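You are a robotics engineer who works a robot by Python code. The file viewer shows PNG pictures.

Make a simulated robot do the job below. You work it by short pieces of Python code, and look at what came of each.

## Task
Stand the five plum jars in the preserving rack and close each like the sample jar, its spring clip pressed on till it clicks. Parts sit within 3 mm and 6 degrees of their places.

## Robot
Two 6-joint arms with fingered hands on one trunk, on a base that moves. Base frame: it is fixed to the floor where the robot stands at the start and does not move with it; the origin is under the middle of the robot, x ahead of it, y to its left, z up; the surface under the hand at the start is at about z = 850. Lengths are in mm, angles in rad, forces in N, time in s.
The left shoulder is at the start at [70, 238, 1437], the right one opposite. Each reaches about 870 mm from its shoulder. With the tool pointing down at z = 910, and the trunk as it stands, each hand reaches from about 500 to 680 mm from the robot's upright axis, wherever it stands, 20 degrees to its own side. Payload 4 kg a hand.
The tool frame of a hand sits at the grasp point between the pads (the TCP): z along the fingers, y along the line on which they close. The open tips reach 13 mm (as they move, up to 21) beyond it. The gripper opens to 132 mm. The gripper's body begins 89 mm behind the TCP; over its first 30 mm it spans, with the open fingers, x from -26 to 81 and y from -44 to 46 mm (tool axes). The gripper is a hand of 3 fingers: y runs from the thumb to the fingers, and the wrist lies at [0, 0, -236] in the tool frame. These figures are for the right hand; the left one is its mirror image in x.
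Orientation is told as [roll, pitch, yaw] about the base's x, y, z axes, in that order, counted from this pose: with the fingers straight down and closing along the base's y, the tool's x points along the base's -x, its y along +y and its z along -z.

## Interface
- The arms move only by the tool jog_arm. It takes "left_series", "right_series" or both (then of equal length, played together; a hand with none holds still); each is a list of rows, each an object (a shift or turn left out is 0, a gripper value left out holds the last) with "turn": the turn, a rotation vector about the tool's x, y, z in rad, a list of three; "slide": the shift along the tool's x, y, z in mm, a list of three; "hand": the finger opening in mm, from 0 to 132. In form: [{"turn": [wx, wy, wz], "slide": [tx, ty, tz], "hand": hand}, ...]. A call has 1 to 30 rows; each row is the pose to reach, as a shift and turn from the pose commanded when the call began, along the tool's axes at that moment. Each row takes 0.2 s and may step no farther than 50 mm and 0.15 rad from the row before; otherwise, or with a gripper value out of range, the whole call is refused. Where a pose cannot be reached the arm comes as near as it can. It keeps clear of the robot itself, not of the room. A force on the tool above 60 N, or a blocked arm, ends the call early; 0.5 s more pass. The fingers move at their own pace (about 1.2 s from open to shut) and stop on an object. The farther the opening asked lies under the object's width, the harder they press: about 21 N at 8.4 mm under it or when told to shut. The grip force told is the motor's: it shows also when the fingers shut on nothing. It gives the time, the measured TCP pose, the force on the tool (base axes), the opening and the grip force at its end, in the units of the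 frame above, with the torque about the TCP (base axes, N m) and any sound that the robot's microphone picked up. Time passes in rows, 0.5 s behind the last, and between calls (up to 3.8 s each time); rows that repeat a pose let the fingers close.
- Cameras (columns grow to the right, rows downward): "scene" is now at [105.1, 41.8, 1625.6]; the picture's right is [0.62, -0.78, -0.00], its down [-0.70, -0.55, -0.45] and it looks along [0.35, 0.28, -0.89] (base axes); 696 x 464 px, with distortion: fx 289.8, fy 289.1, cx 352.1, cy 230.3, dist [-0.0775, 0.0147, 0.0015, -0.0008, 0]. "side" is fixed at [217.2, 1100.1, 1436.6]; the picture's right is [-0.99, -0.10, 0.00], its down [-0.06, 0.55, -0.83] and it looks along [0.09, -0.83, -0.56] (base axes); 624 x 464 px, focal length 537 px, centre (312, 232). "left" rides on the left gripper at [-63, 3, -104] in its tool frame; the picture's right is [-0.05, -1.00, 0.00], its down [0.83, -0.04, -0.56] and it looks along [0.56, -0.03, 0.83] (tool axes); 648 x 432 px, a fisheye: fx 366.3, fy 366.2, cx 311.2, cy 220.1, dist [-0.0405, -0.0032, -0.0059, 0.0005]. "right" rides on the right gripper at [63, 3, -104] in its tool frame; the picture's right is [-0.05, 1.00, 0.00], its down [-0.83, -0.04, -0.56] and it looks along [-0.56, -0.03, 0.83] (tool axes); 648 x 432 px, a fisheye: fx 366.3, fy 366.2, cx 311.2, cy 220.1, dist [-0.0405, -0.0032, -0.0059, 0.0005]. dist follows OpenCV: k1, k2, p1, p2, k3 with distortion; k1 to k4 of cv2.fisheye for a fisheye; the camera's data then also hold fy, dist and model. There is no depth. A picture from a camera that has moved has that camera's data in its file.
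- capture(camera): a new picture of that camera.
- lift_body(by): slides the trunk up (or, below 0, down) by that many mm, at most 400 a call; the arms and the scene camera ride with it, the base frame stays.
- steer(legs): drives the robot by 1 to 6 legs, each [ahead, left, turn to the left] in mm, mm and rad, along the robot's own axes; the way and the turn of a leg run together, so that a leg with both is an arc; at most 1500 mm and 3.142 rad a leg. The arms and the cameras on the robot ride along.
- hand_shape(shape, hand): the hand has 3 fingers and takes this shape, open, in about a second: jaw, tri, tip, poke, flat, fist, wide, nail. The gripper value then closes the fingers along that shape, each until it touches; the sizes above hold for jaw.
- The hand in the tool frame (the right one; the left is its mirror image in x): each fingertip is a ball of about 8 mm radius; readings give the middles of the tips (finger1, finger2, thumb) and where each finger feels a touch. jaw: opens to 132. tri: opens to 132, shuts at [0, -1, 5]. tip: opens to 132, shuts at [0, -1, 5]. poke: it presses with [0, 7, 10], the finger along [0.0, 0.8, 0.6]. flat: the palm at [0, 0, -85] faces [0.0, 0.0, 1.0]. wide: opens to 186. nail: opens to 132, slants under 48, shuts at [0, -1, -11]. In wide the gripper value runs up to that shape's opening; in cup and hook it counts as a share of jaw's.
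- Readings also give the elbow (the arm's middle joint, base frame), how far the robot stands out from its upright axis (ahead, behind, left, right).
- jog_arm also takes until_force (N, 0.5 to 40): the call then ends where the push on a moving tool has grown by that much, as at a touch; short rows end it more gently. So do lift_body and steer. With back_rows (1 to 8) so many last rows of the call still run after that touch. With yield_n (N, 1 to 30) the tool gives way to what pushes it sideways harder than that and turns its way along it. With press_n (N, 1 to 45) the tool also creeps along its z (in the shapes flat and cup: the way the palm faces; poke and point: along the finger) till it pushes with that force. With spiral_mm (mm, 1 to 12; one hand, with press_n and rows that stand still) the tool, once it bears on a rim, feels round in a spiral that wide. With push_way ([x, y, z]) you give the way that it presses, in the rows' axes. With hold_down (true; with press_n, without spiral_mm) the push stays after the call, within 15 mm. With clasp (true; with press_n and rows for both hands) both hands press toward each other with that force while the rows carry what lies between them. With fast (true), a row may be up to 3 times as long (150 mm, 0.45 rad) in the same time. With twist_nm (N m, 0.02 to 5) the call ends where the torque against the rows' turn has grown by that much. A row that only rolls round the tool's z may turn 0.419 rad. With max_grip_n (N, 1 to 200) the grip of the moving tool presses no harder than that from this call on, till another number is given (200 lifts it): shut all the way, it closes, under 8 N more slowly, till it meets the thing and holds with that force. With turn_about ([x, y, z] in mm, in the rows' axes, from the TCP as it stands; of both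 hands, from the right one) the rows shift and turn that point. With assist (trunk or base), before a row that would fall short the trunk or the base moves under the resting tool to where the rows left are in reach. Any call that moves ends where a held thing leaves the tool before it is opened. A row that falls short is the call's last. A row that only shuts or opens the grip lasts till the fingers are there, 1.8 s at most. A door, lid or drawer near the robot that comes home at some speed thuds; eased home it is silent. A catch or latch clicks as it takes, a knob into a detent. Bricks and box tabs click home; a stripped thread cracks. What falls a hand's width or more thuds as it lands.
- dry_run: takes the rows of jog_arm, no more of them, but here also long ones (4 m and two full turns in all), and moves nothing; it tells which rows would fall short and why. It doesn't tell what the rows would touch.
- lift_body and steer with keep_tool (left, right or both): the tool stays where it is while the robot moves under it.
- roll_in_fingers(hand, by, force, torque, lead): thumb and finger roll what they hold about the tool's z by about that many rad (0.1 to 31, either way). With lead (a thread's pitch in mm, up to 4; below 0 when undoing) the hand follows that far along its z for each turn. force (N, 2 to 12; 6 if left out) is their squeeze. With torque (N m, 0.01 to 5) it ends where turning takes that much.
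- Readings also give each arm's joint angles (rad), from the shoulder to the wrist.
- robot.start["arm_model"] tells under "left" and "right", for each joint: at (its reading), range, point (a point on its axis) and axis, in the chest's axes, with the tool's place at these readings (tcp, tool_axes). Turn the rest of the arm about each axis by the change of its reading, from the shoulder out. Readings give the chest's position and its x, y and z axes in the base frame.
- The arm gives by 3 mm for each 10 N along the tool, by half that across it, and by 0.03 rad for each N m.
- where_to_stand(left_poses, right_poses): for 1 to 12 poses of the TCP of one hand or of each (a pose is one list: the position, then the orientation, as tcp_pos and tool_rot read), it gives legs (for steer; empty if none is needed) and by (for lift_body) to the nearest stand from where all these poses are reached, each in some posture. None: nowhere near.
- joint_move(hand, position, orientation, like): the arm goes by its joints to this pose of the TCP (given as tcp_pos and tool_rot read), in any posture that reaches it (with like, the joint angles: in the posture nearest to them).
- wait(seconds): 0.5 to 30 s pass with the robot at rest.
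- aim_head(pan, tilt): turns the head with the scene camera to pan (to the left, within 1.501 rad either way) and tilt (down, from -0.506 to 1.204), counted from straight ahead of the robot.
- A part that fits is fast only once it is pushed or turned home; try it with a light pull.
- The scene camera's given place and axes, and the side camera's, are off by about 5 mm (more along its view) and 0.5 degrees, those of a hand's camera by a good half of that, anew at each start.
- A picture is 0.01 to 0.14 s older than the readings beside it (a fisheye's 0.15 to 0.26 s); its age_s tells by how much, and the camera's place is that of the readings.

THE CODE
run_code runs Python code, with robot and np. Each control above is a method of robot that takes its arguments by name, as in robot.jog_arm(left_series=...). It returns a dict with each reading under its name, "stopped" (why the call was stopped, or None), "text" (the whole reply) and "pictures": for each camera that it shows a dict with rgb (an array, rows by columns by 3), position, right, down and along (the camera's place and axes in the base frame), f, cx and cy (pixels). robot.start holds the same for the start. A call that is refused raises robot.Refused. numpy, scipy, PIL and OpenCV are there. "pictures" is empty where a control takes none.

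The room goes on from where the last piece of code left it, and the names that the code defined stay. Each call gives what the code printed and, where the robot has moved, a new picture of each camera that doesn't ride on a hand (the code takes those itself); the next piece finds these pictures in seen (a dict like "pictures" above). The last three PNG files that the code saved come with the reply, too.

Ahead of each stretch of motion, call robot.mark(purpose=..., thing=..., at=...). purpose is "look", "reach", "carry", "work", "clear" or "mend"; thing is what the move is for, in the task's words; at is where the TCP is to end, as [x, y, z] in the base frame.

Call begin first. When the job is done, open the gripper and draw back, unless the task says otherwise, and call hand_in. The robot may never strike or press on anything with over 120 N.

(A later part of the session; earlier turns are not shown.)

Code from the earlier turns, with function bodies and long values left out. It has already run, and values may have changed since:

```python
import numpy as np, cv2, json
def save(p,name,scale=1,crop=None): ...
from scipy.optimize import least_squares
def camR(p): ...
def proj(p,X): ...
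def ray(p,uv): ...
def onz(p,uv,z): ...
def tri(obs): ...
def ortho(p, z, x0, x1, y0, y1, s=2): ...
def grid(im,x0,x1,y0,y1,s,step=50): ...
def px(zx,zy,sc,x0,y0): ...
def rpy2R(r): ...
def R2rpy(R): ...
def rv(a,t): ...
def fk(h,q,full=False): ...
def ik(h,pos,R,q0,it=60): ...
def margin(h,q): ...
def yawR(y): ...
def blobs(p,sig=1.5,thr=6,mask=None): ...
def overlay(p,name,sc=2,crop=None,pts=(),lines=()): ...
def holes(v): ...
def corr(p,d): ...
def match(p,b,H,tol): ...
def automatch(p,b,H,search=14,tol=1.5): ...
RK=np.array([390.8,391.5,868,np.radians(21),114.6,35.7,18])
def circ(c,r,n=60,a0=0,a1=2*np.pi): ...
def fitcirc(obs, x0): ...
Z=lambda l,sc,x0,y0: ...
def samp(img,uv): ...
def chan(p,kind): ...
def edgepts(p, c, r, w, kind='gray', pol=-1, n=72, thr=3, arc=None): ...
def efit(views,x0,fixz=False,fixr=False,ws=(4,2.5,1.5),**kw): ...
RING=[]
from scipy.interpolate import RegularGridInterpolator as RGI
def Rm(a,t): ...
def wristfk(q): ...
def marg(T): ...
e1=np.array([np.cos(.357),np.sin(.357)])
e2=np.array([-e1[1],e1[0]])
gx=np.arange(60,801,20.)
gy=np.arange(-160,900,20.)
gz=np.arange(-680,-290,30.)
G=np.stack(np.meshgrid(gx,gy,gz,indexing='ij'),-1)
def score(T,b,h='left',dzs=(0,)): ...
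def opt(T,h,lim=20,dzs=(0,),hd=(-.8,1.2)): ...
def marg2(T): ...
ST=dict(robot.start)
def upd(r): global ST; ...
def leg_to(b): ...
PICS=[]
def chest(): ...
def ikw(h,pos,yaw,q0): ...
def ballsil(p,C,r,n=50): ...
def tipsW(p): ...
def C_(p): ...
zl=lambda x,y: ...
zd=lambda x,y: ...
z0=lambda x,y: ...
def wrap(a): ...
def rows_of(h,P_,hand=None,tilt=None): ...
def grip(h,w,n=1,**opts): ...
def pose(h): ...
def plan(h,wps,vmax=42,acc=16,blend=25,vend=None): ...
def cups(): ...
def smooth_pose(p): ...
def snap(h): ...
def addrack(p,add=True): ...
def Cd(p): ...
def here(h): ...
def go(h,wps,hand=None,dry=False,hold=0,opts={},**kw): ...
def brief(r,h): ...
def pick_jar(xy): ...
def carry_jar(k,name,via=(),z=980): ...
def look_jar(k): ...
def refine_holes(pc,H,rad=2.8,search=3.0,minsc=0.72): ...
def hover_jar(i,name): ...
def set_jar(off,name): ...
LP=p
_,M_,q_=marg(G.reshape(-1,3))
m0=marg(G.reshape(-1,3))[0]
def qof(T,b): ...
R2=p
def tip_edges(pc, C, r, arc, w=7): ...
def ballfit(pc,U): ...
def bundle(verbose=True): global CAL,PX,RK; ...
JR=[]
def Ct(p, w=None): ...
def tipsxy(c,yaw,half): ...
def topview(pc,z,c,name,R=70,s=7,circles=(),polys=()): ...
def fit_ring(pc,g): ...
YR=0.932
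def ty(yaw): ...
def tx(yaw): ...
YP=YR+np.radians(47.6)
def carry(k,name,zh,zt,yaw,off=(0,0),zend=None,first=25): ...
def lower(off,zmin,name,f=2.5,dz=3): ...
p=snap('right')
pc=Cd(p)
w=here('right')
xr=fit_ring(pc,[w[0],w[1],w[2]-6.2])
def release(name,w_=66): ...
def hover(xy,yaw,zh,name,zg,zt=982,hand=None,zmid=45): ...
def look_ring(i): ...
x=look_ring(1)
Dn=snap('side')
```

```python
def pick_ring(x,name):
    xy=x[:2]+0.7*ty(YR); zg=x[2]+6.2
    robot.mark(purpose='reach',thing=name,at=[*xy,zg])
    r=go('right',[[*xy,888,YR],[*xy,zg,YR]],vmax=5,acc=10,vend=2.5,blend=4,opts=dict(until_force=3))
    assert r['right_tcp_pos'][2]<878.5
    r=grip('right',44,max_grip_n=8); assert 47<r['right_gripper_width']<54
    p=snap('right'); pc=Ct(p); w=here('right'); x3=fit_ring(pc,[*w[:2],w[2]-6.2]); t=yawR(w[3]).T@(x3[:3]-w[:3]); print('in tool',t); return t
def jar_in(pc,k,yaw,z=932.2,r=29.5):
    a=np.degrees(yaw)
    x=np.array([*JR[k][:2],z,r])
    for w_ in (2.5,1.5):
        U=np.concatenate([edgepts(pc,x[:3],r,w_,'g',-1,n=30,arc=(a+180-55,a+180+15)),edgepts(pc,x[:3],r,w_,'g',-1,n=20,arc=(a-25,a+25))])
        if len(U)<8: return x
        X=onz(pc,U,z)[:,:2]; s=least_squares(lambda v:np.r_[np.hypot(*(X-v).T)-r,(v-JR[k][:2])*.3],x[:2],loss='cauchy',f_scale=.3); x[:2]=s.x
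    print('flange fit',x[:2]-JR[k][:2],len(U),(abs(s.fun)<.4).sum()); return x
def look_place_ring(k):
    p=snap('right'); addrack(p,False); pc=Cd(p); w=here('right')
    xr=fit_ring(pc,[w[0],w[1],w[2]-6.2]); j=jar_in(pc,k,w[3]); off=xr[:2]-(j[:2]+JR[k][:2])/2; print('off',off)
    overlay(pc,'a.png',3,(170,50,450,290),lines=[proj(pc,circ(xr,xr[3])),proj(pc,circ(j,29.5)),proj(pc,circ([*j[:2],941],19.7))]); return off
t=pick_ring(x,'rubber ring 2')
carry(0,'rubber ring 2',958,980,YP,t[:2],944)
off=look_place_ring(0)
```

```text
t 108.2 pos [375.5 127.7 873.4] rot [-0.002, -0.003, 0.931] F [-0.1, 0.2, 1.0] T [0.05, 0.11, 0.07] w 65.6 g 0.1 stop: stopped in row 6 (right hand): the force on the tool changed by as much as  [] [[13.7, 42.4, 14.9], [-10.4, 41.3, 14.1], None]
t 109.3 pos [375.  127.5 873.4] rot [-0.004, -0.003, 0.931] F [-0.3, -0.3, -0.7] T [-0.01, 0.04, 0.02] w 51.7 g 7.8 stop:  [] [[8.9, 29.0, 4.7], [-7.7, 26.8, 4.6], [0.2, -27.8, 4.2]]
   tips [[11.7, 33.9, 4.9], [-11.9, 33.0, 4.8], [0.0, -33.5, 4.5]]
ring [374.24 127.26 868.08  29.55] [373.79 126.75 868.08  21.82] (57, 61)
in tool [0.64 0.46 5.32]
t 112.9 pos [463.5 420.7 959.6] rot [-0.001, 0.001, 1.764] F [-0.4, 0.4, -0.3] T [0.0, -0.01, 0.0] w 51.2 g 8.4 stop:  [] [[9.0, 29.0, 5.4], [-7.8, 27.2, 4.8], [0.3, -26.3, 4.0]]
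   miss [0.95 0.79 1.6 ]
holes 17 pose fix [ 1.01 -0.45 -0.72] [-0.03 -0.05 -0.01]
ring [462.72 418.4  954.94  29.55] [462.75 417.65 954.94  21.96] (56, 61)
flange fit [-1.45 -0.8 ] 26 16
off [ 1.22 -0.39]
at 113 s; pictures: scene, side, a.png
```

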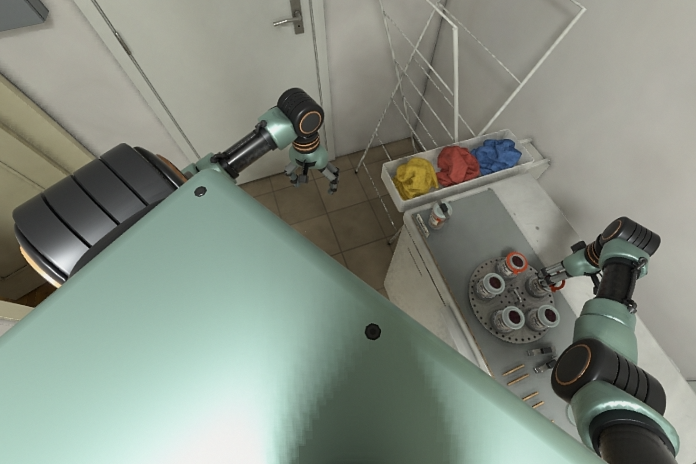

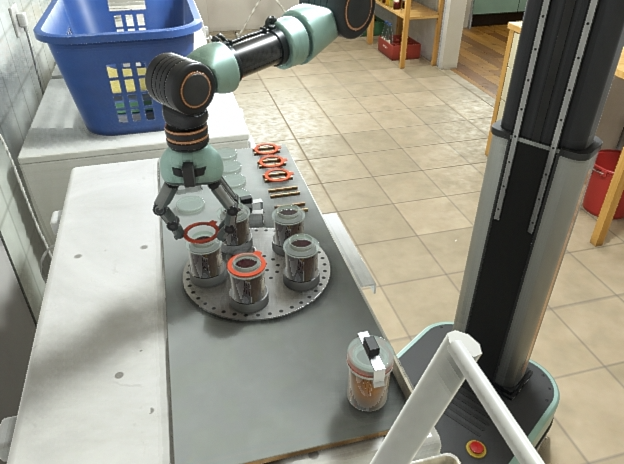

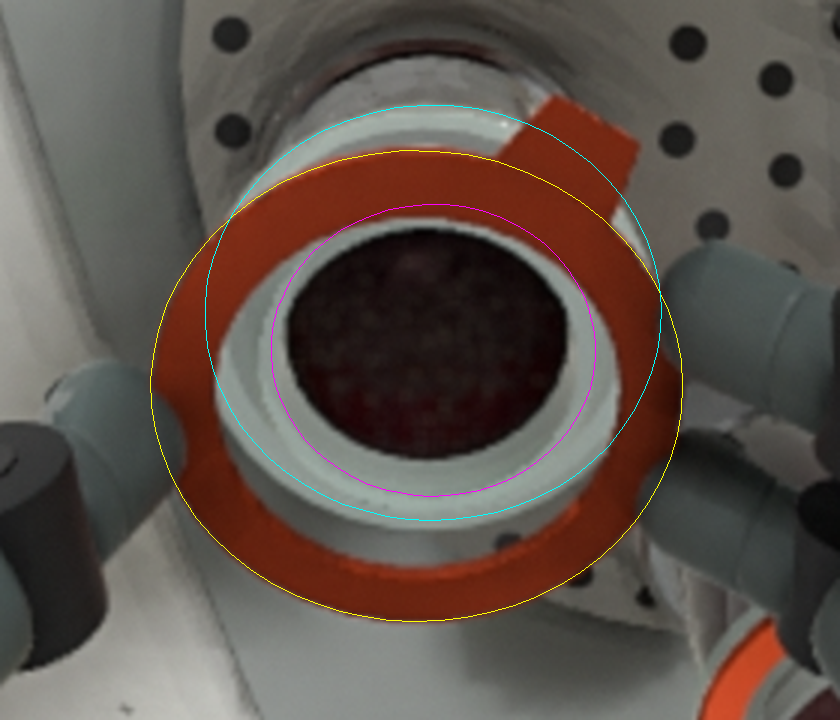

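```python
def mouth_pts(pc,c,r,w=2.5,half=60):
    d=pc['position'][:2]-c[:2]; a=np.degrees(np.arctan2(d[1],d[0]))
    return edgepts(pc,c,r,w,'g',1,n=25,arc=(a-half,a+half),thr=12)
Dn=snap('side'); addrack(Dn,False); Dn=Cd(Dn)
obs=[]
for k in range(5):
    for pc_ in (Cd(R2),Cd(LP),Dn):
        U=mouth_pts(pc_,np.r_[JR[k][:2],941],17.3,3,50)
        if len(U)>15: obs.append((k,pc_,U))
def f(v): return np.r_[np.concatenate([np.hypot(*(onz(pc_,U,v[0])[:,:2]-v[2+2*k:4+2*k]).T)-v[1] for k,pc_,U in obs])/.25,np.concatenate([v[2+2*k:4+2*k]-JR[k][:2] for k in range(5)])/1.]
s=least_squares(f,np.r_[941,17.3,np.ravel([j[:2] for j in JR])],loss='cauchy',f_scale=1.5); print(len(obs),s.x[:2],s.x[2:].reshape(5,2)-np.array(JR)[:,:2],np.median(abs(s.fun)))
ZN,RN=s.x[:2]
def jar_in(pc,k,yaw=None):
    x=np.r_[JR[k][:2],ZN]
    for w_ in (3,1.5):
        U=mouth_pts(pc,x,RN,w_,65); X=onz(pc,U,ZN)[:,:2]
        s=least_squares(lambda v:np.hypot(*(X-v).T)-RN,x[:2],loss='cauchy',f_scale=.3); x[:2]=s.x
    print('mouth fit',x[:2]-JR[k][:2],len(U),(abs(s.fun)<.3).sum()); return x
rp=[p for p in PICS if p['cam']=='right']
for p_,k in ((rp[-1],0),(rp[-5],1),(rp[-4],1)): print(p_['tcp']); j=jar_in(Cd(p_),k)
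```

```text
holes 31 pose fix [ 0.75 -0.03 -0.51] [-0.   -0.04  0.02]
7 [945.36  17.72] [[-0.58 -1.02]
 [-0.1  -1.27]
 [ 0.04 -0.1 ]
 [-0.54  0.87]
 [-0.51  0.09]] 0.32159089767824867
[463.5 420.7 959.6]
mouth fit [-0.65 -1.24] 25 25
[380.4 469.3 958.8]
mouth fit [ 0.06 -1.45] 25 25
[380.8 471.5 944.6]
mouth fit [ 0.43 -1.03] 25 25
at 113 s; pictures: none, as the robot has not moved
```

```python
for k in range(5): JR[k][:2]=s.x[2+2*k:4+2*k]
def look_place_ring(k):
    p=snap('right'); addrack(p,False); pc=Cd(p); w=here('right')
    xr=fit_ring(pc,[w[0],w[1],w[2]-6.2]); j=jar_in(pc,k); off=xr[:2]-j[:2]; print('off',off)
    overlay(pc,'a.png',3,(170,50,450,290),lines=[proj(pc,circ(xr,xr[3])),proj(pc,circ(j,RN))]); return off
def set_ring(off,k,name):
    r=lower(off,939.5,name)
    p=snap('right'); addrack(p,False); pc=Cd(p); w=here('right')
    xr=fit_ring(pc,[w[0],w[1],w[2]-6.2]); j=jar_in(pc,k); print('seated: off',xr[:2]-j[:2],'z',xr[2])
    overlay(pc,'b.png',3,(170,50,450,290),lines=[proj(pc,circ(xr,xr[3])),proj(pc,circ(j,RN))])
    assert (r['stopped'] or r['right_ft_force'][2]>1) and xr[2]<939.5
    release(name)
set_ring([1.15,0.3],0,'rubber ring 2')
hover(RING[2],YR,898,'rubber ring 3',875)
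x=look_ring(2)
```

```text
t 114.9 pos [461.8 418.  942.6] rot [-0.001, 0.001, 1.764] F [-1.0, -0.6, 1.6] T [0.03, -0.01, -0.02] w 50.4 g 7.9 stop: stopped in row 7 (right hand): the force on the tool changed by as much as  [] [[9.4, 28.4, 4.8], [-9.0, 27.8, 6.0], [-0.8, -26.8, 4.2]]
holes 17 pose fix [-0.03 -0.67  0.56] [ 0.02 -0.08  0.03]
ring [461.76 417.9  937.85  29.55] [461.42 419.3  937.85  23.72] (49, 59)
mouth fit [-0.12 -0.17] 25 25
seated: off [ 0.23 -0.11] z 937.8492645178012
t 116.0 pos [462.5 417.1 943.2] rot [-0.001, 0.001, 1.762] F [0.3, -0.1, -0.9] T [0.03, 0.02, 0.0] w 64.2 g 0.0 stop:  [] 
   tips [[11.9, 39.8, 5.1], [-12.0, 39.8, 4.6], [-0.3, -40.8, 3.9]]
t 119.6 pos [399.3  57.7 897.3] rot [0.002, 0.004, 0.933] F [-0.5, 0.5, -0.5] T [0.01, -0.01, -0.04] w 64.3 g 0.0 stop:  [] 
   miss [-0.6  -0.17 -0.7 ]
ring [400.71  60.42 866.24  29.55] [400.51  60.03 866.24  22.06] (68, 68)
at 120 s; pictures: scene, side, b.png, a.png
```

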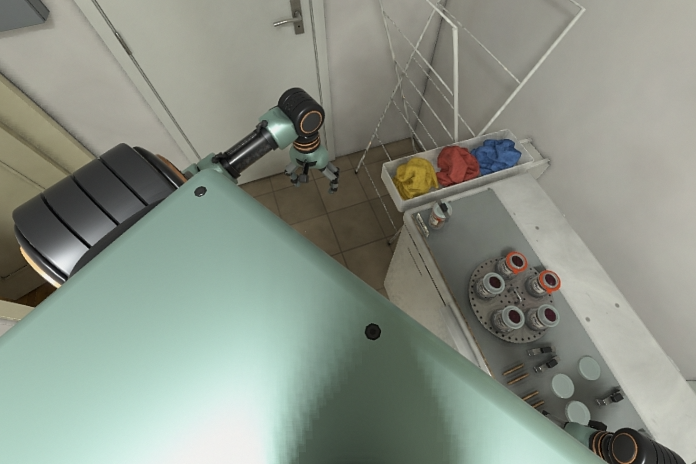

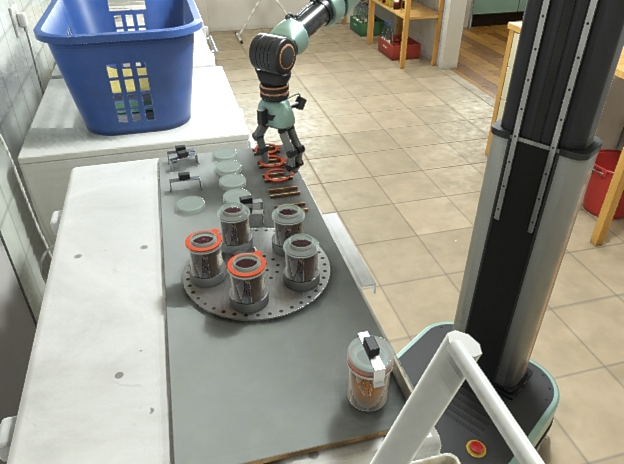

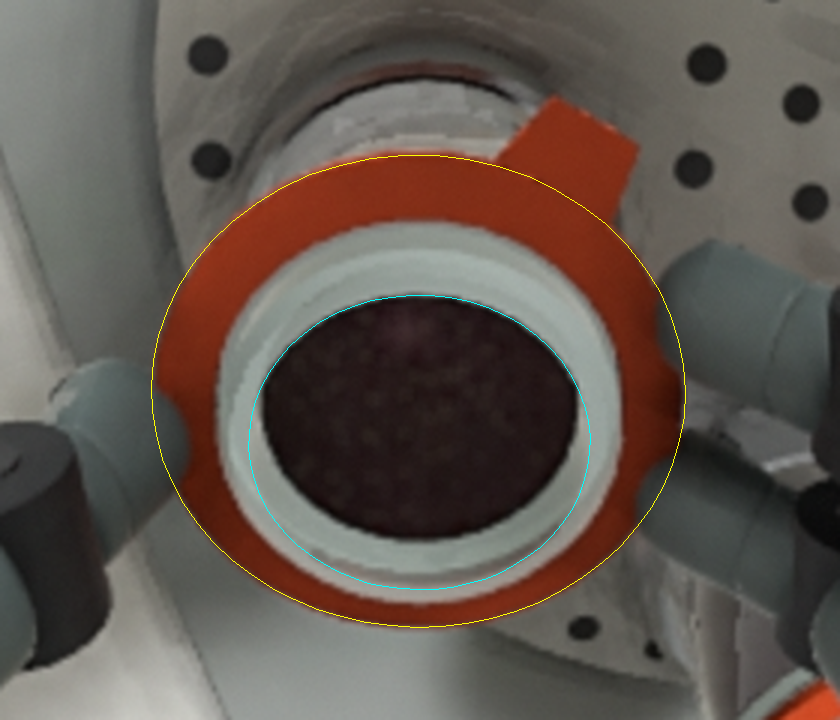

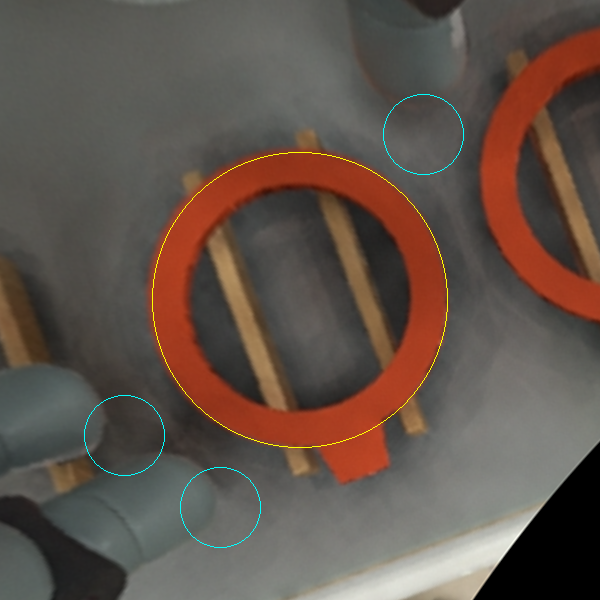

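```python
rp=[p for p in PICS if p['cam']=='right']
for p_ in rp[-6:]: print(p_['tcp'],p_['rot'])
ph,pg=rp[-5],rp[-4]
for p_ in (ph,pg):
    w_=np.r_[0,0,0,YR]; pc=Ct(p_,np.r_[p_['tcp'],YR]); x_=efit([pc],[*RING[2][:3],29.55],kind='red',fixr=True,ws=(6,3,1.5)); print('next ring rel. to hand',x_[:3]-p_['tcp'],efit.q)
save(pg,'a.png',2)
```

```text
[380.8 471.5 944.6] [ 0.   -0.    1.76]
[376.8 124.3 898. ] [-0.   -0.    0.93]
[375.  127.5 873.4] [-0.   -0.    0.93]
[463.5 420.7 959.6] [-0.    0.    1.76]
[461.8 418.  942.6] [-0.    0.    1.76]
[399.3  57.7 897.3] [0.   0.   0.93]
next ring rel. to hand [ 24.39 -64.87 -30.52] (68, 69)
next ring rel. to hand [ 26.3  -67.35  -6.22] (69, 72)
at 120 s; pictures: a.png
```

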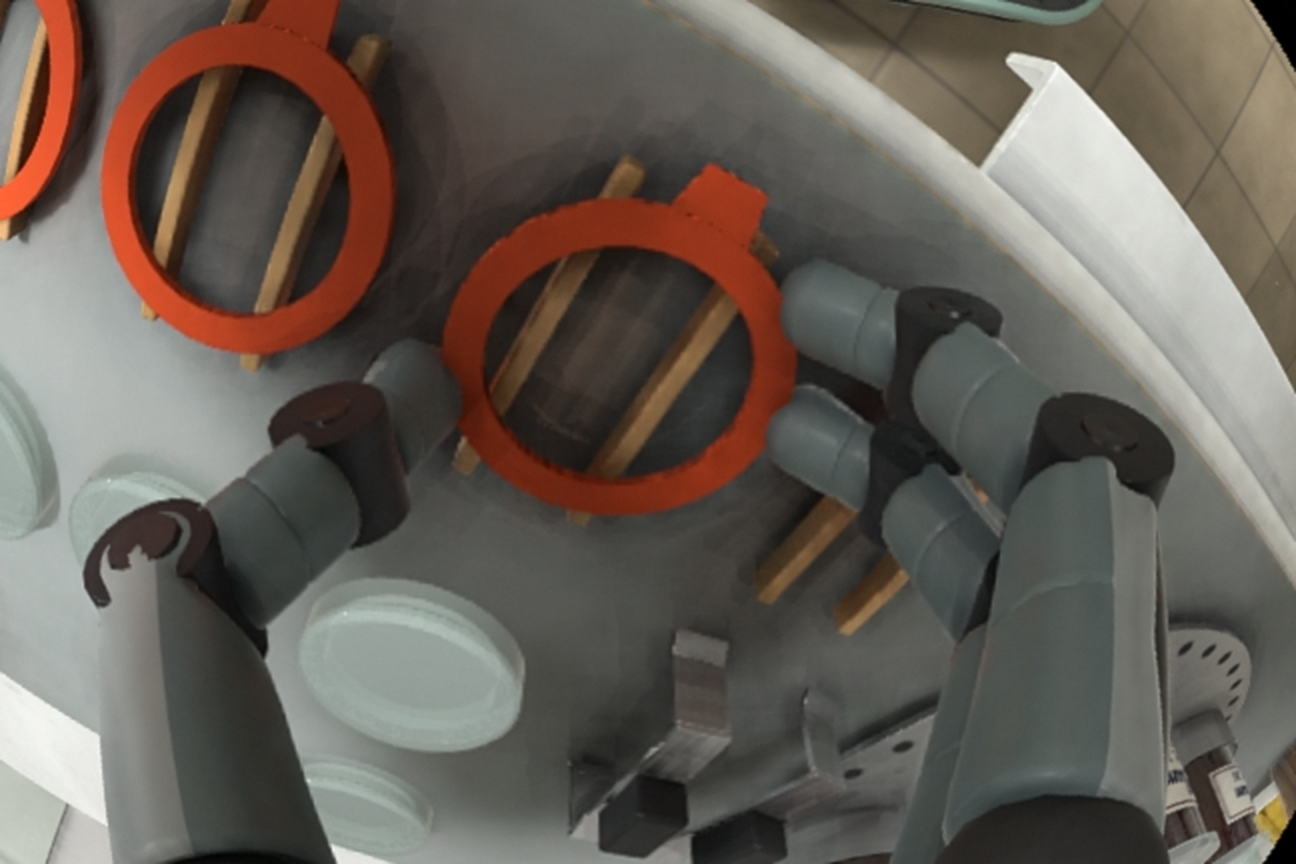

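```python
def pick_ring(x,name,oy=-0.7):
    xy=x[:2]+oy*ty(YR); zg=x[2]+6.4
    robot.mark(purpose='reach',thing=name,at=[*xy,zg])
    r=go('right',[[*xy,888,YR],[*xy,zg,YR]],vmax=5,acc=10,vend=2,blend=4,opts=dict(until_force=3))
    p=snap('right'); pc=Ct(p); w=here('right'); x3=fit_ring(pc,[*w[:2],w[2]-6.2]); t=yawR(w[3]).T@(x3[:3]-w[:3]); print('before grip, in tool',t)
    assert 3.5<t[2]<8 and np.hypot(*t[:2])<4
    r=grip('right',44,max_grip_n=8); assert 47<r['right_gripper_width']<54
    p=snap('right'); pc=Ct(p); w=here('right'); x3=fit_ring(pc,[*w[:2],w[2]-6.2]); t=yawR(w[3]).T@(x3[:3]-w[:3]); print('in tool',t); return t
t=pick_ring(x,'rubber ring 3')
carry(2,'rubber ring 3',961,982,YP,t[:2],944)
off=look_place_ring(2)
```

```text
t 121.6 pos [399.9  61.7 874.4] rot [0.002, 0.004, 0.933] F [0.5, 0.7, 0.9] T [0.01, 0.0, 0.01] w 64.1 g 0.0 stop: stopped in row 7 (right hand): the force on the tool changed by as much as  [] 
ring [400.63  61.21 868.71  29.55] [400.22  60.66 868.71  21.87] (70, 70)
before grip, in tool [-0.04 -0.88  5.69]
t 122.6 pos [400.   61.6 874.7] rot [0.002, 0.004, 0.933] F [0.5, -0.4, 1.0] T [0.02, 0.04, 0.0] w 52.3 g 8.1 stop:  [] [[8.1, 28.0, 4.6], [-10.3, 29.5, 8.9], [0.3, -28.2, 4.4]]
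   tips [[12.1, 33.8, 5.4], [-11.2, 33.5, 5.2], [0.4, -35.0, 4.6]]
ring [400.54  60.83 868.68  29.55] [400.11  60.23 868.68  21.88] (62, 69)
in tool [ 0.29 -0.89  6.02]
17 right hand would fall short: row 12, 13, 14, 15, 16, 17 (row 12: the arm would meet the robot's body; short by 17.0 mm and 0.035 rad; no clear posture reaches the last pose from here; it does with the base 71.0 mm ahead and 71.0 to the left; it does with the tool turned by [-0.209, 0.14, 0.0] rad about the base axes; with assist the robot looks for a place from which the rows are in reach)
right fingertips at the last pose, as now bent (base frame): [[273.0, 392.0, 957.0], [269.0, 416.0, 957.0], [338.0, 417.0, 958.0]]
Traceback (most recent call last):
  File "code56", line 11, in <module>
    carry(2,'rubber ring 3',961,982,YP,t[:2],944)
    ~~~~~^^^^^^^^^^^^^^^^^^^^^^^^^^^^^^^^^^^^^^^^
  File "code49", line 12, in carry
    go('right',W,dry=True,**kw); return go('right',W,**kw)
    ~~^^^^^^^^^^^^^^^^^^^^^^^^^
  File "code31", line 7, in go
    if 'every row is in reach' not in t: print(len(rows),r['text']); raise RuntimeError('reach')
                                                                     ^^^^^^^^^^^^^^^^^^^^^^^^^^^
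RuntimeError: reach
at 123 s; pictures: scene, side
```

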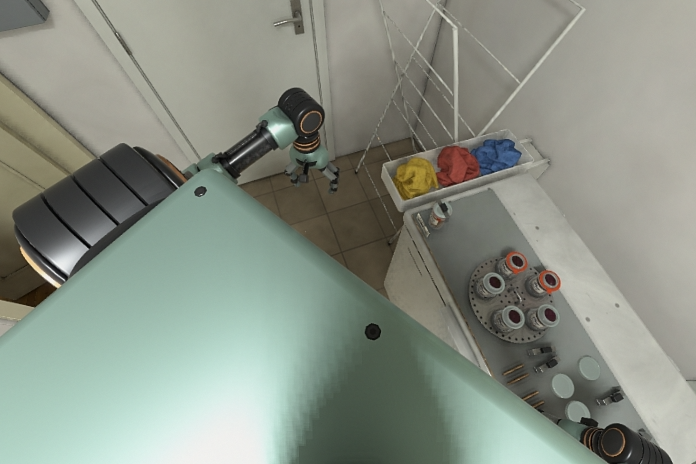

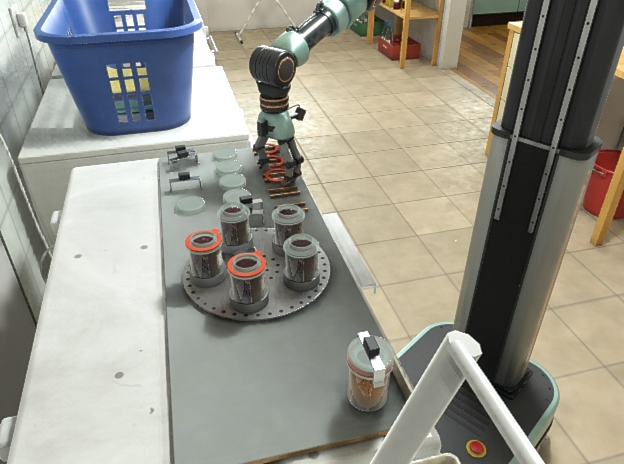

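```python
def probe(X,yaw=None):
    w=here('right'); yaw=w[3] if yaw is None else yaw
    P_=np.array([[w[0],w[1],920,w[3]],[400,300,X[2],yaw],[*X,yaw]]); r=robot.dry_run(right_series=rows_of('right',P_)); t=r['text'].split('\n')[0]
    return 'ok' if 'every row' in t else t[:150]
b=np.r_[ST['robot x, y, heading'],46]
for z in (945,1000):
    for X in ([304,411],[312,405],[320,399],[328,393],[336,387]):
        print(z,X,qof([[*X,z]],b)[0,:6],probe([*X,z],YP))
for k in (0,1,3,4):
    for z in (942,1005): print(k,z,qof([[*JR[k][:2],z]],b)[0,3:6],probe([*JR[k][:2],z],YP))
for X in ([636,0,895],[636,0,945],[622,26,895],[448,-71,874],[448,-71,920],[542,-36,874],[558,197,874]): print(X,qof([X],b)[0,3:6],probe(X))
```

```text
945 [304, 411] [ 504.12  119.95 -535.      0.31   -0.27    1.3 ] right hand would fall short: row 3 (row 3: the arm would meet the robot's body; short by 47.0 mm and 0.0 rad; no clear posture reaches the last pose f
945 [312, 405] [ 504.25  129.95 -535.      0.3    -0.25    1.31] right hand would fall short: row 3 (row 3: the arm would meet the robot's body; short by 37.0 mm and 0.0 rad; no clear posture reaches the last pose f
945 [320, 399] [ 504.39  139.95 -535.      0.3    -0.23    1.32] right hand would fall short: row 3 (row 3: the arm would meet the robot's body; short by 27.0 mm and 0.0 rad; no clear posture reaches the last pose f
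945 [328, 393] [ 504.52  149.95 -535.      0.3    -0.2     1.33] right hand would fall short: row 3 (row 3: the arm would meet the robot's body; short by 16.0 mm and 0.0 rad; no clear posture reaches the last pose f
945 [336, 387] [ 504.65  159.94 -535.      0.3    -0.18    1.34] right hand would fall short: row 3 (row 3: the arm would meet the robot's body; short by 6.0 mm and 0.0 rad; no clear posture reaches the last pose fr
1000 [304, 411] [ 504.12  119.95 -480.      0.31   -0.31    1.45] right hand would fall short: row 3 (row 3: the arm would meet the robot's body; short by 57.0 mm and 0.0 rad; no clear posture reaches the last pose f
1000 [312, 405] [ 504.25  129.95 -480.      0.31   -0.28    1.47] right hand would fall short: row 3 (row 3: the arm would meet the robot's body; short by 46.0 mm and 0.0 rad; no clear posture reaches the last pose f
1000 [320, 399] [ 504.39  139.95 -480.      0.31   -0.26    1.48] right hand would fall short: row 3 (row 3: the arm would meet the robot's body; short by 36.0 mm and 0.0 rad; no clear posture reaches the last pose f
1000 [328, 393] [ 504.52  149.95 -480.      0.31   -0.23    1.48] right hand would fall short: row 3 (row 3: the arm would meet the robot's body; short by 24.0 mm and 0.0 rad; no clear posture reaches the last pose f
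1000 [336, 387] [ 504.65  159.94 -480.      0.31   -0.21    1.49] right hand would fall short: row 3 (row 3: the arm would meet the robot's body; short by 15.0 mm and 0.0 rad; no clear posture reaches the last pose f
0 942 [0.71 0.01 0.69] ok
0 1005 [0.67 0.01 0.97] ok
1 942 [ 0.71 -0.16  0.69] ok
1 1005 [ 0.66 -0.18  0.97] ok
3 942 [ 0.13 -0.1   1.57] ok
3 1005 [ 0.15 -0.12  1.73] ok
4 942 [0.33 0.09 1.3 ] ok
4 1005 [0.34 0.1  1.48] ok
[636, 0, 895] [0.25 0.76 0.72] ok
[636, 0, 945] [0.12 0.87 0.98] ok
[622, 26, 895] [0.21 0.73 0.84] ok
[448, -71, 874] [-0.68  0.97  1.56] ok
[448, -71, 920] [-0.93  1.3   1.72] ok
[542, -36, 874] [-0.26  0.85  1.22] ok
[558, 197, 874] [0.39 0.4  0.86] ok
at 123 s; pictures: scene, side
```

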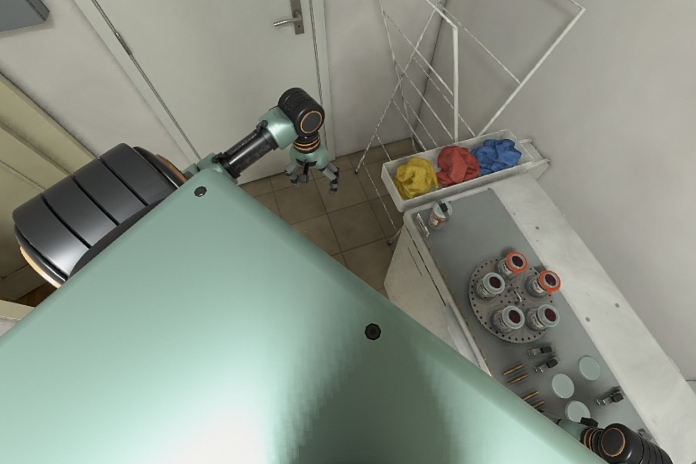

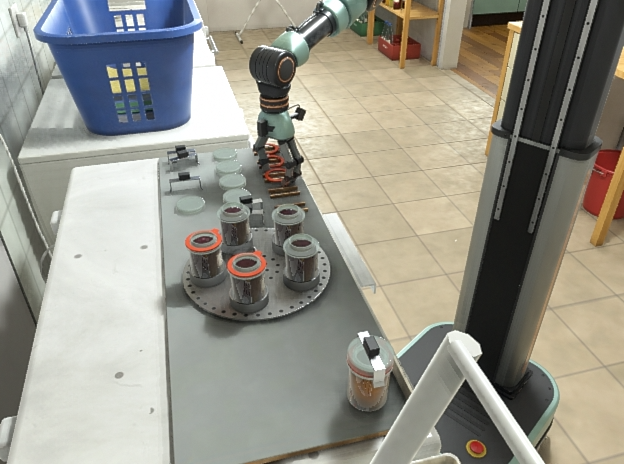

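```python
lim2=np.interp(q_[:,0],[0.0,0.3,0.7],[-0.15,-0.16,-0.19])
MG=RGI((gx,gy,gz),np.minimum(np.minimum(m0,(1.35-q_[:,1])*0.7),(q_[:,1]-lim2)*2).reshape(G.shape[:3]))
rest=[[*c[:2],z] for c in JR for z in (943,1002)]+[[*RING[4][:2],z] for z in (874,905)]+[[x,y,z] for x,y in ((542,-34),(557,199)) for z in (874,905)]+[[636,0,897],[636,0,940]]
for dzs in ((0,),(-25,0,10)): b1=opt(rest,'right',40,dzs,(0.2,1.5)); print(score(rest,b1,'right',dzs).round(2))
last=[[*JR[2][:2],z] for z in (943,1010)]+[[*RING[4][:2],z] for z in (874,915)]+[[470,157,874],[432,244,897],[432,244,960],[400,200,985]]
b2=opt(last,'right',0,(0,),(0.6,1.3)); print(score(last,b2,'right').round(2))
x0,y0,h0=ST['robot x, y, heading']
for d in ((0,60,0),(0,90,0),(0,120,0),(-20,100,-.05),(0,150,-.1)):
    bb=np.r_[np.array([x0,y0])+d[0]*e1+d[1]*e2,h0+d[2],46]; print(d,score(last,bb,'right').round(2))
```

```text
right 40 (0,) mat frame [-99.21  98.69   1.    39.11] xy [-127.45   57.79] 0.024
[0.03 0.2  0.03 0.22 0.06 0.03 0.3  0.12 0.39 0.22 0.2  0.03 0.31 0.23 0.13 0.25 0.02 0.19]
right 40 (-25, 0, 10) mat frame [-106.6   104.01    1.01   38.79] xy [-136.23   60.2 ] 0.087
[0.09 0.25 0.11 0.27 0.11 0.09 0.33 0.15 0.4  0.25 0.23 0.09 0.31 0.26 0.2  0.31 0.09 0.21]
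right 0 (0,) mat frame [-159.57  159.05    0.91   49.47] xy [-205.09   93.26] 0.21
[0.23 0.21 0.32 0.21 0.21 0.29 0.41 0.32]
(0, 60, 0) [-0.04 -0.1   0.19 -7.77  0.55  0.51  0.34  0.34]
(0, 90, 0) [ 0.08  0.04  0.18 -5.68  0.5   0.54  0.38  0.41]
(0, 120, 0) [ 0.21  0.09  0.17 -5.59  0.45  0.57  0.44  0.32]
(-20, 100, -0.05) [0.08 0.04 0.23 0.05 0.51 0.53 0.36 0.37]
(0, 150, -0.1) [0.11 0.06 0.22 0.06 0.49 0.55 0.39 0.41]
at 123 s; pictures: none, as the robot has not moved
```

```python
rest=[[*c[:2],z] for c in JR for z in (945,1002)]+[[x,y,z] for x,y in ((542,-34),(557,199)) for z in (874,905)]+[[636,0,897],[636,0,940]]
for dzs in ((0,),(-25,0,10)): b1=opt(rest,'right',40,dzs,(0.2,1.6)); print(score(rest,b1,'right',dzs).round(2),score(rest,b1,'right').round(2))
carry(4,'rubber ring 3',961,982,YP,t[:2],944)
off=look_place_ring(4)
```

```text
right 40 (0,) mat frame [-88.34  75.67   1.12  49.8 ] xy [-109.22   40.03] 0.141
[0.14 0.29 0.14 0.31 0.21 0.17 0.31 0.14 0.4  0.24 0.25 0.14 0.23 0.36 0.14 0.2 ] [0.14 0.29 0.14 0.31 0.21 0.17 0.31 0.14 0.4  0.24 0.25 0.14 0.23 0.36 0.14 0.2 ]
right 40 (-25, 0, 10) mat frame [-104.24   72.91    1.14   45.38] xy [-123.15   31.88] 0.172
[0.17 0.28 0.18 0.28 0.31 0.22 0.34 0.17 0.44 0.28 0.27 0.17 0.28 0.38 0.17 0.18] [0.09 0.26 0.09 0.27 0.31 0.19 0.31 0.14 0.41 0.25 0.24 0.13 0.18 0.3  0.08 0.18]
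t 125.8 pos [432.4 323.4 962.3] rot [0.001, -0.001, 1.755] F [0.1, 0.4, 0.6] T [0.0, 0.02, 0.01] w 50.4 g 8.1 stop:  [] [[9.1, 27.6, 5.1], [-8.5, 27.6, 5.0], [-0.6, -28.3, 4.3]]
   miss [-0.74 -1.71  1.3 ]
holes 19 pose fix [-1.52  1.03 -1.55] [-0.01  0.08 -0.06]
ring [434.4  322.56 958.45  29.55] [434.48 321.79 958.45  21.91] (55, 60)
mouth fit [ 0.17 -0.45] 25 25
off [ 0.16 -1.98]
at 126 s; pictures: scene, side, a.png
```

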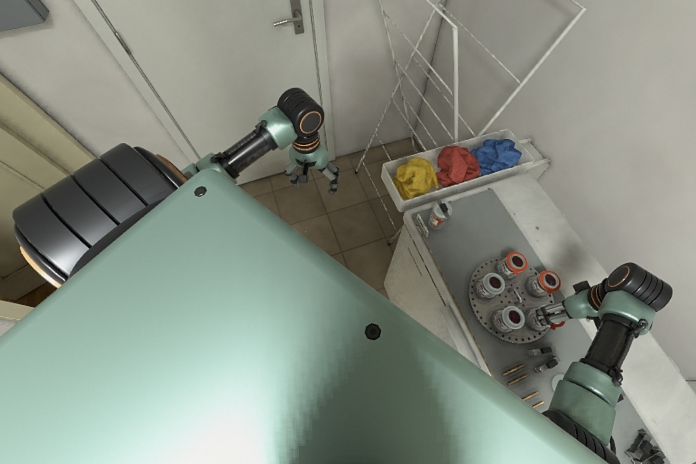

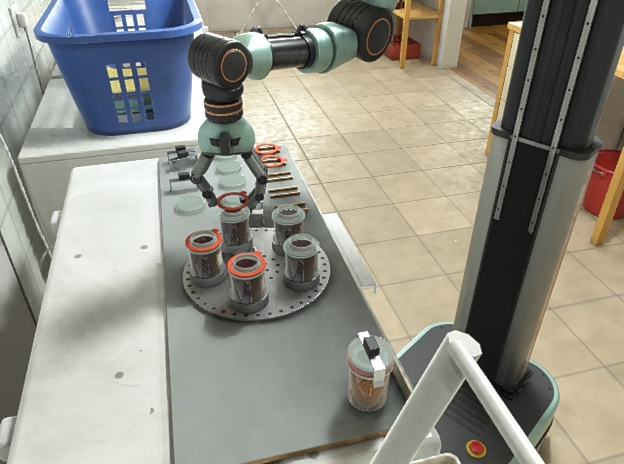

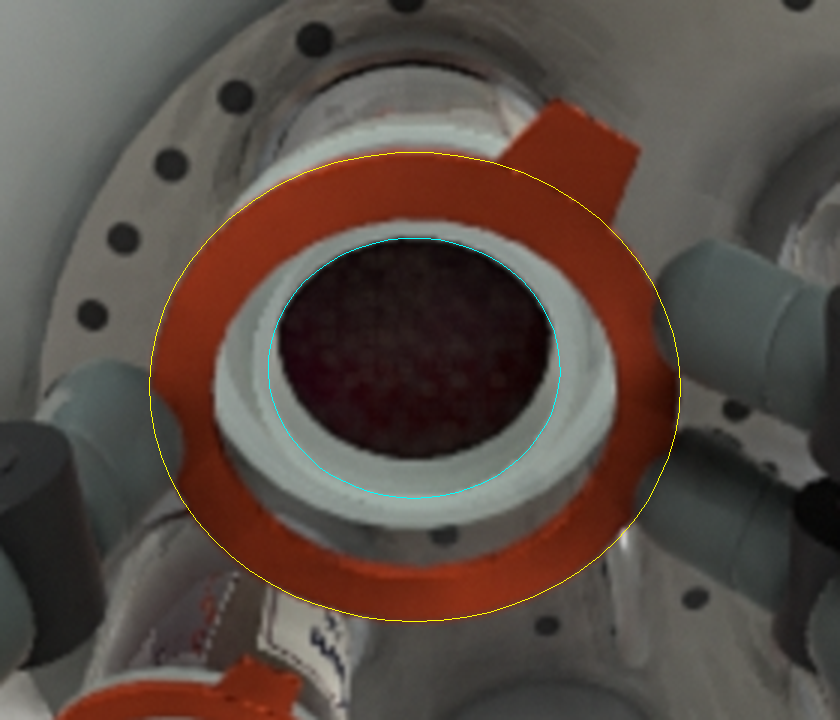

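```python
set_ring(off,4,'rubber ring 3')
hover(RING[3][:2]+[0.3,1],YR,898,'rubber ring 4',875,zmid=35)
x=look_ring(3); print(ST['right_joint angles'])
```

```text
t 128.0 pos [431.5 327.1 944. ] rot [0.002, -0.001, 1.766] F [-0.4, 0.4, 1.6] T [0.01, -0.01, 0.01] w 49.1 g 8.3 stop: stopped in row 8 (right hand): the force on the tool changed by as much as  [] [[8.7, 28.4, 6.0], [-9.0, 26.5, 4.9], [0.6, -28.0, 5.7]]
holes 20 pose fix [-0.55 -1.28  0.73] [-0.04 -0.    0.01]
ring [434.12 326.02 937.36  29.55] [433.95 326.96 937.36  23.08] (59, 61)
mouth fit [ 0.27 -0.4 ] 25 25
seated: off [-0.22  1.42] z 937.3649665290517
t 129.2 pos [433.4 325.6 943.5] rot [0.002, -0.001, 1.766] F [-0.3, -0.1, -0.2] T [0.02, 0.03, 0.01] w 64.5 g 0.2 stop:  [] 
   tips [[12.0, 39.9, 5.2], [-12.4, 39.8, 5.0], [-0.1, -41.5, 3.6]]
t 132.5 pos [425.  -5. 896.] rot [-0.001, -0.007, 0.93] F [0.3, 0.1, -0.8] T [0.02, 0.02, 0.0] w 65.0 g 0.0 stop:  [] 
   miss [ 0.28  0.31 -2.  ]
ring [425.18  -5.15 866.01  29.55] [424.99  -5.53 866.01  22.07] (68, 69)
[-0.616, 0.904, 0.0, 1.738, 0.822, -1.058, -1.433]
at 133 s; pictures: scene, side, b.png, a.png
```

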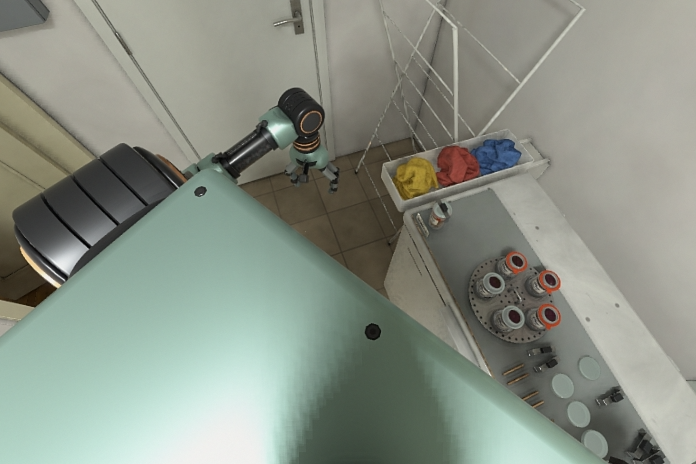

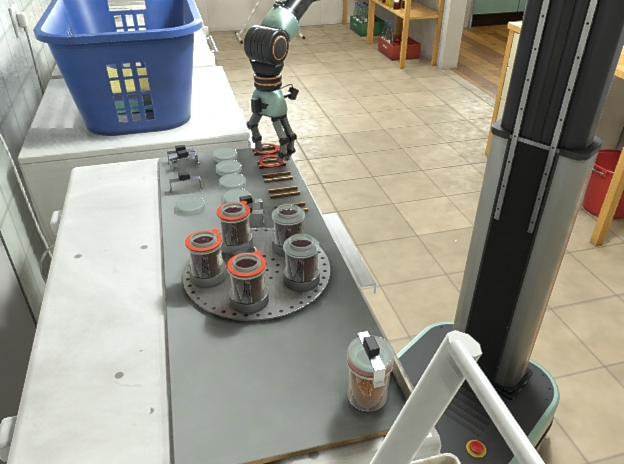

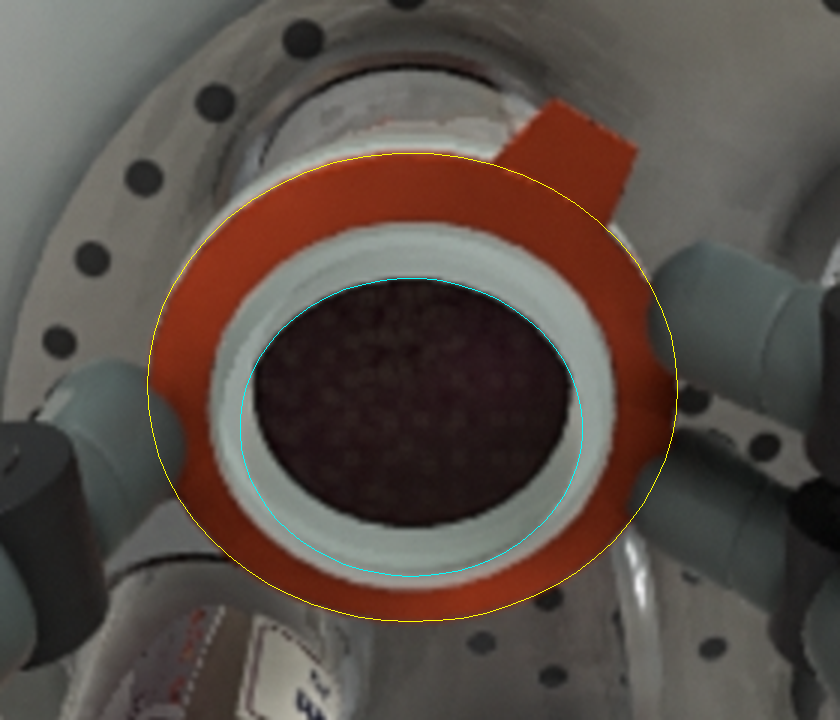

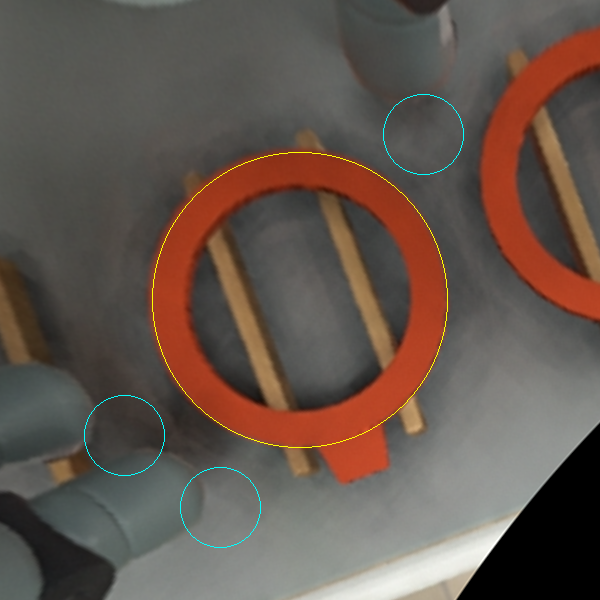

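```python
def carry(k,name,zh,zt,yaw,off=(0,0),zend=None,first=25):
    w=here('right'); c=JR[k][:2]-off[0]*tx(yaw)-off[1]*ty(yaw)
    robot.mark(purpose='carry',thing=name,at=[c[0],c[1],zend or zh])
    d=c-w[:2]; Ld=np.linalg.norm(d); u=d/Ld
    ss=np.linspace(0,Ld,100); rr=np.linalg.norm(w[:2]+ss[:,None]*u-RK[:2],axis=1); s1=max(10,ss[np.argmax(rr<195)])
    dy=wrap(yaw-w[3]); m=w[:2]+u*s1
    W=[[w[0],w[1],w[2]+first+20,w[3]],[m[0],m[1],zt,w[3]+dy*max(s1/Ld,.25)],[c[0],c[1],zt,yaw],[c[0],c[1],zh,yaw]]
    kw=dict(vmax=38,acc=9,vend=5,blend=[20,40,14],hold=1)
    go('right',W,dry=True,**kw); return go('right',W,**kw)
x[2]+=1.5
t=pick_ring(x,'rubber ring 4')
carry(3,'rubber ring 4',961,982,YP,t[:2],944,first=15)
off=look_place_ring(3)
```

```text
t 134.7 pos [425.5  -5.8 873.8] rot [-0.001, -0.007, 0.93] F [0.3, -0.7, -0.4] T [-0.01, 0.0, 0.01] w 65.7 g 0.0 stop: stopped in row 7 (right hand): the force on the tool changed by as much as  [] 
ring [424.62  -5.21 867.58  29.55] [424.25  -5.82 867.58  21.87] (67, 68)
before grip, in tool [0.06 1.06 6.22]
t 136.0 pos [425.4  -4.4 874.4] rot [0.001, -0.007, 0.93] F [-0.1, 0.4, 1.0] T [0.02, 0.04, 0.02] w 51.1 g 7.9 stop:  [] [[10.4, 30.8, 6.4], [-7.9, 30.6, 7.6], [0.3, -27.0, 3.5]]
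   tips [[12.1, 34.1, 5.6], [-12.2, 34.1, 4.4], [-0.5, -34.4, 4.1]]
ring [424.8   -3.95 868.59  29.55] [424.39  -4.52 868.59  21.87] (57, 63)
in tool [-0.    0.75  5.81]
t 139.5 pos [338.5 322.3 958.9] rot [0.002, 0.004, 1.76] F [-0.5, -0.7, -0.2] T [-0.01, 0.0, 0.0] w 51.2 g 7.9 stop:  [] [[9.0, 29.5, 4.9], [-8.5, 28.8, 4.7], [0.3, -26.3, 4.6]]
   miss [ 0.19  0.56 -2.1 ]
holes 16 pose fix [-0.18  2.6  -2.87] [ 0.13  0.17 -0.03]
ring [337.24 321.59 956.55  29.55] [337.3  320.89 956.55  21.91] (57, 61)
mouth fit [ 0.06 -0.24] 25 25
off [-0.4   0.24]
at 140 s; pictures: scene, side, a.png
```

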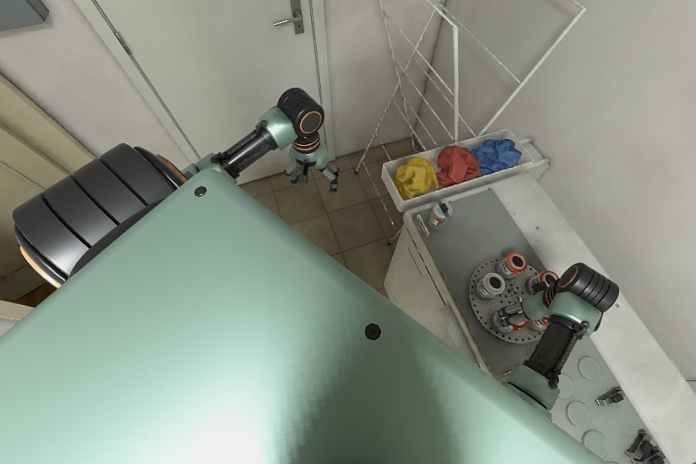

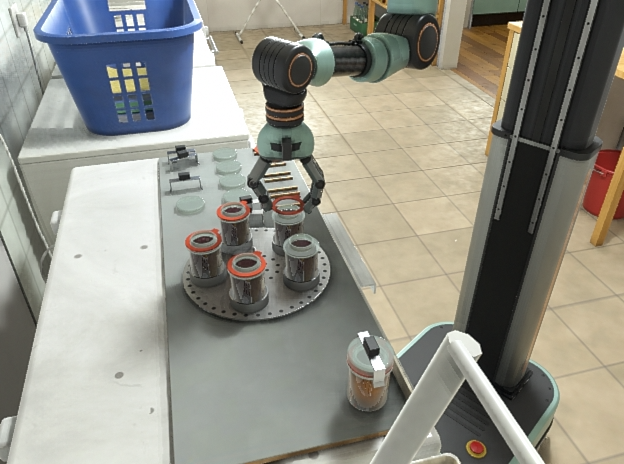

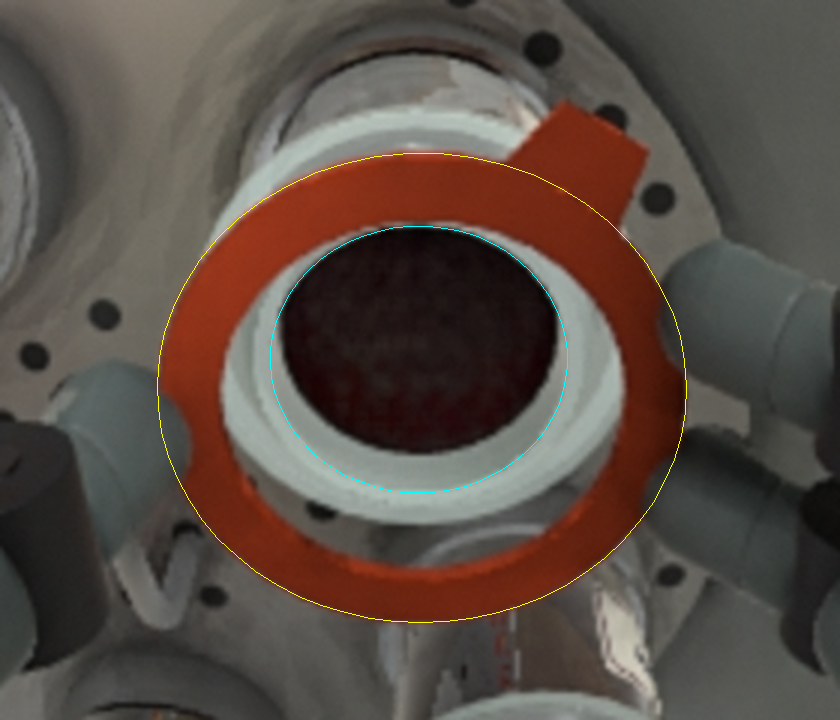

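```python
set_ring(off,3,'rubber ring 4')
def hover(xy,yaw,zh,name,zg,zt=982,hand=None,zmid=45,back=0,rout=190):
    w=here('right'); robot.mark(purpose='reach',thing=name,at=[xy[0],xy[1],zg])
    d=np.array(xy[:2])-w[:2]; Ld=np.linalg.norm(d); u=d/Ld
    ss=np.linspace(0,Ld,100); rr=np.linalg.norm(w[:2]+ss[:,None]*u-RK[:2],axis=1); out=rr>rout
    s1=min(ss[np.argmax(out)] if out.any() else Ld,Ld-10); m=w[:2]+u*s1; dy=wrap(yaw-w[3]); e=np.array(xy[:2])-u*back
    W=[[w[0],w[1],zt,w[3]],[m[0],m[1],zt,w[3]+dy*min(s1/Ld,.8)],[e[0],e[1],zh+zmid,yaw],[xy[0],xy[1],zh,yaw]]
    kw=dict(vmax=42,acc=10,vend=4,blend=[16,40,25])
    go('right',W,dry=True,**kw); return go('right',W,hand=hand,**kw)
hover(RING[4][:2]+[0.3,0.5],YR,896,'rubber ring 5',875,zmid=18,back=25)
x=look_ring(4); print(ST['right_joint angles'])
```

```text
t 141.3 pos [338.9 322.3 943.6] rot [0.0, 0.004, 1.76] F [-0.5, -0.4, 1.5] T [0.0, 0.0, 0.0] w 50.2 g 8.5 stop: stopped in row 7 (right hand): the force on the tool changed by as much as  [] [[8.6, 29.2, 4.6], [-9.7, 28.0, 5.8], [0.0, -26.8, 3.9]]
holes 18 pose fix [-0.07 -1.01 -0.05] [ 0.11  0.07 -0.06]
ring [337.57 321.2  937.7   29.55] [337.15 322.74 937.7   23.61] (58, 60)
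mouth fit [-0.08 -0.43] 25 25
seated: off [0.08 0.03] z 937.6968081814125
t 142.6 pos [337.8 321.1 942.8] rot [0.002, 0.005, 1.76] F [0.6, -0.1, -0.8] T [-0.03, -0.01, 0.0] w 64.3 g 0.0 stop:  [] 
   tips [[12.2, 40.1, 4.3], [-12.0, 40.3, 4.9], [-0.1, -41.1, 4.2]]
t 146.6 pos [451.6 -70.8 895.8] rot [0.008, 0.0, 0.939] F [0.4, -0.5, 1.0] T [0.03, 0.0, -0.02] w 64.4 g 0.1 stop:  [] 
   miss [ 2.72 -0.3  -0.2 ]
ring [448.25 -68.64 867.56  29.55] [448.11 -69.07 867.56  22.08] (68, 68)
[-0.778, 1.101, 0.0, 1.632, 1.058, -0.82, -1.522]
at 147 s; pictures: scene, side, b.png, a.png
```

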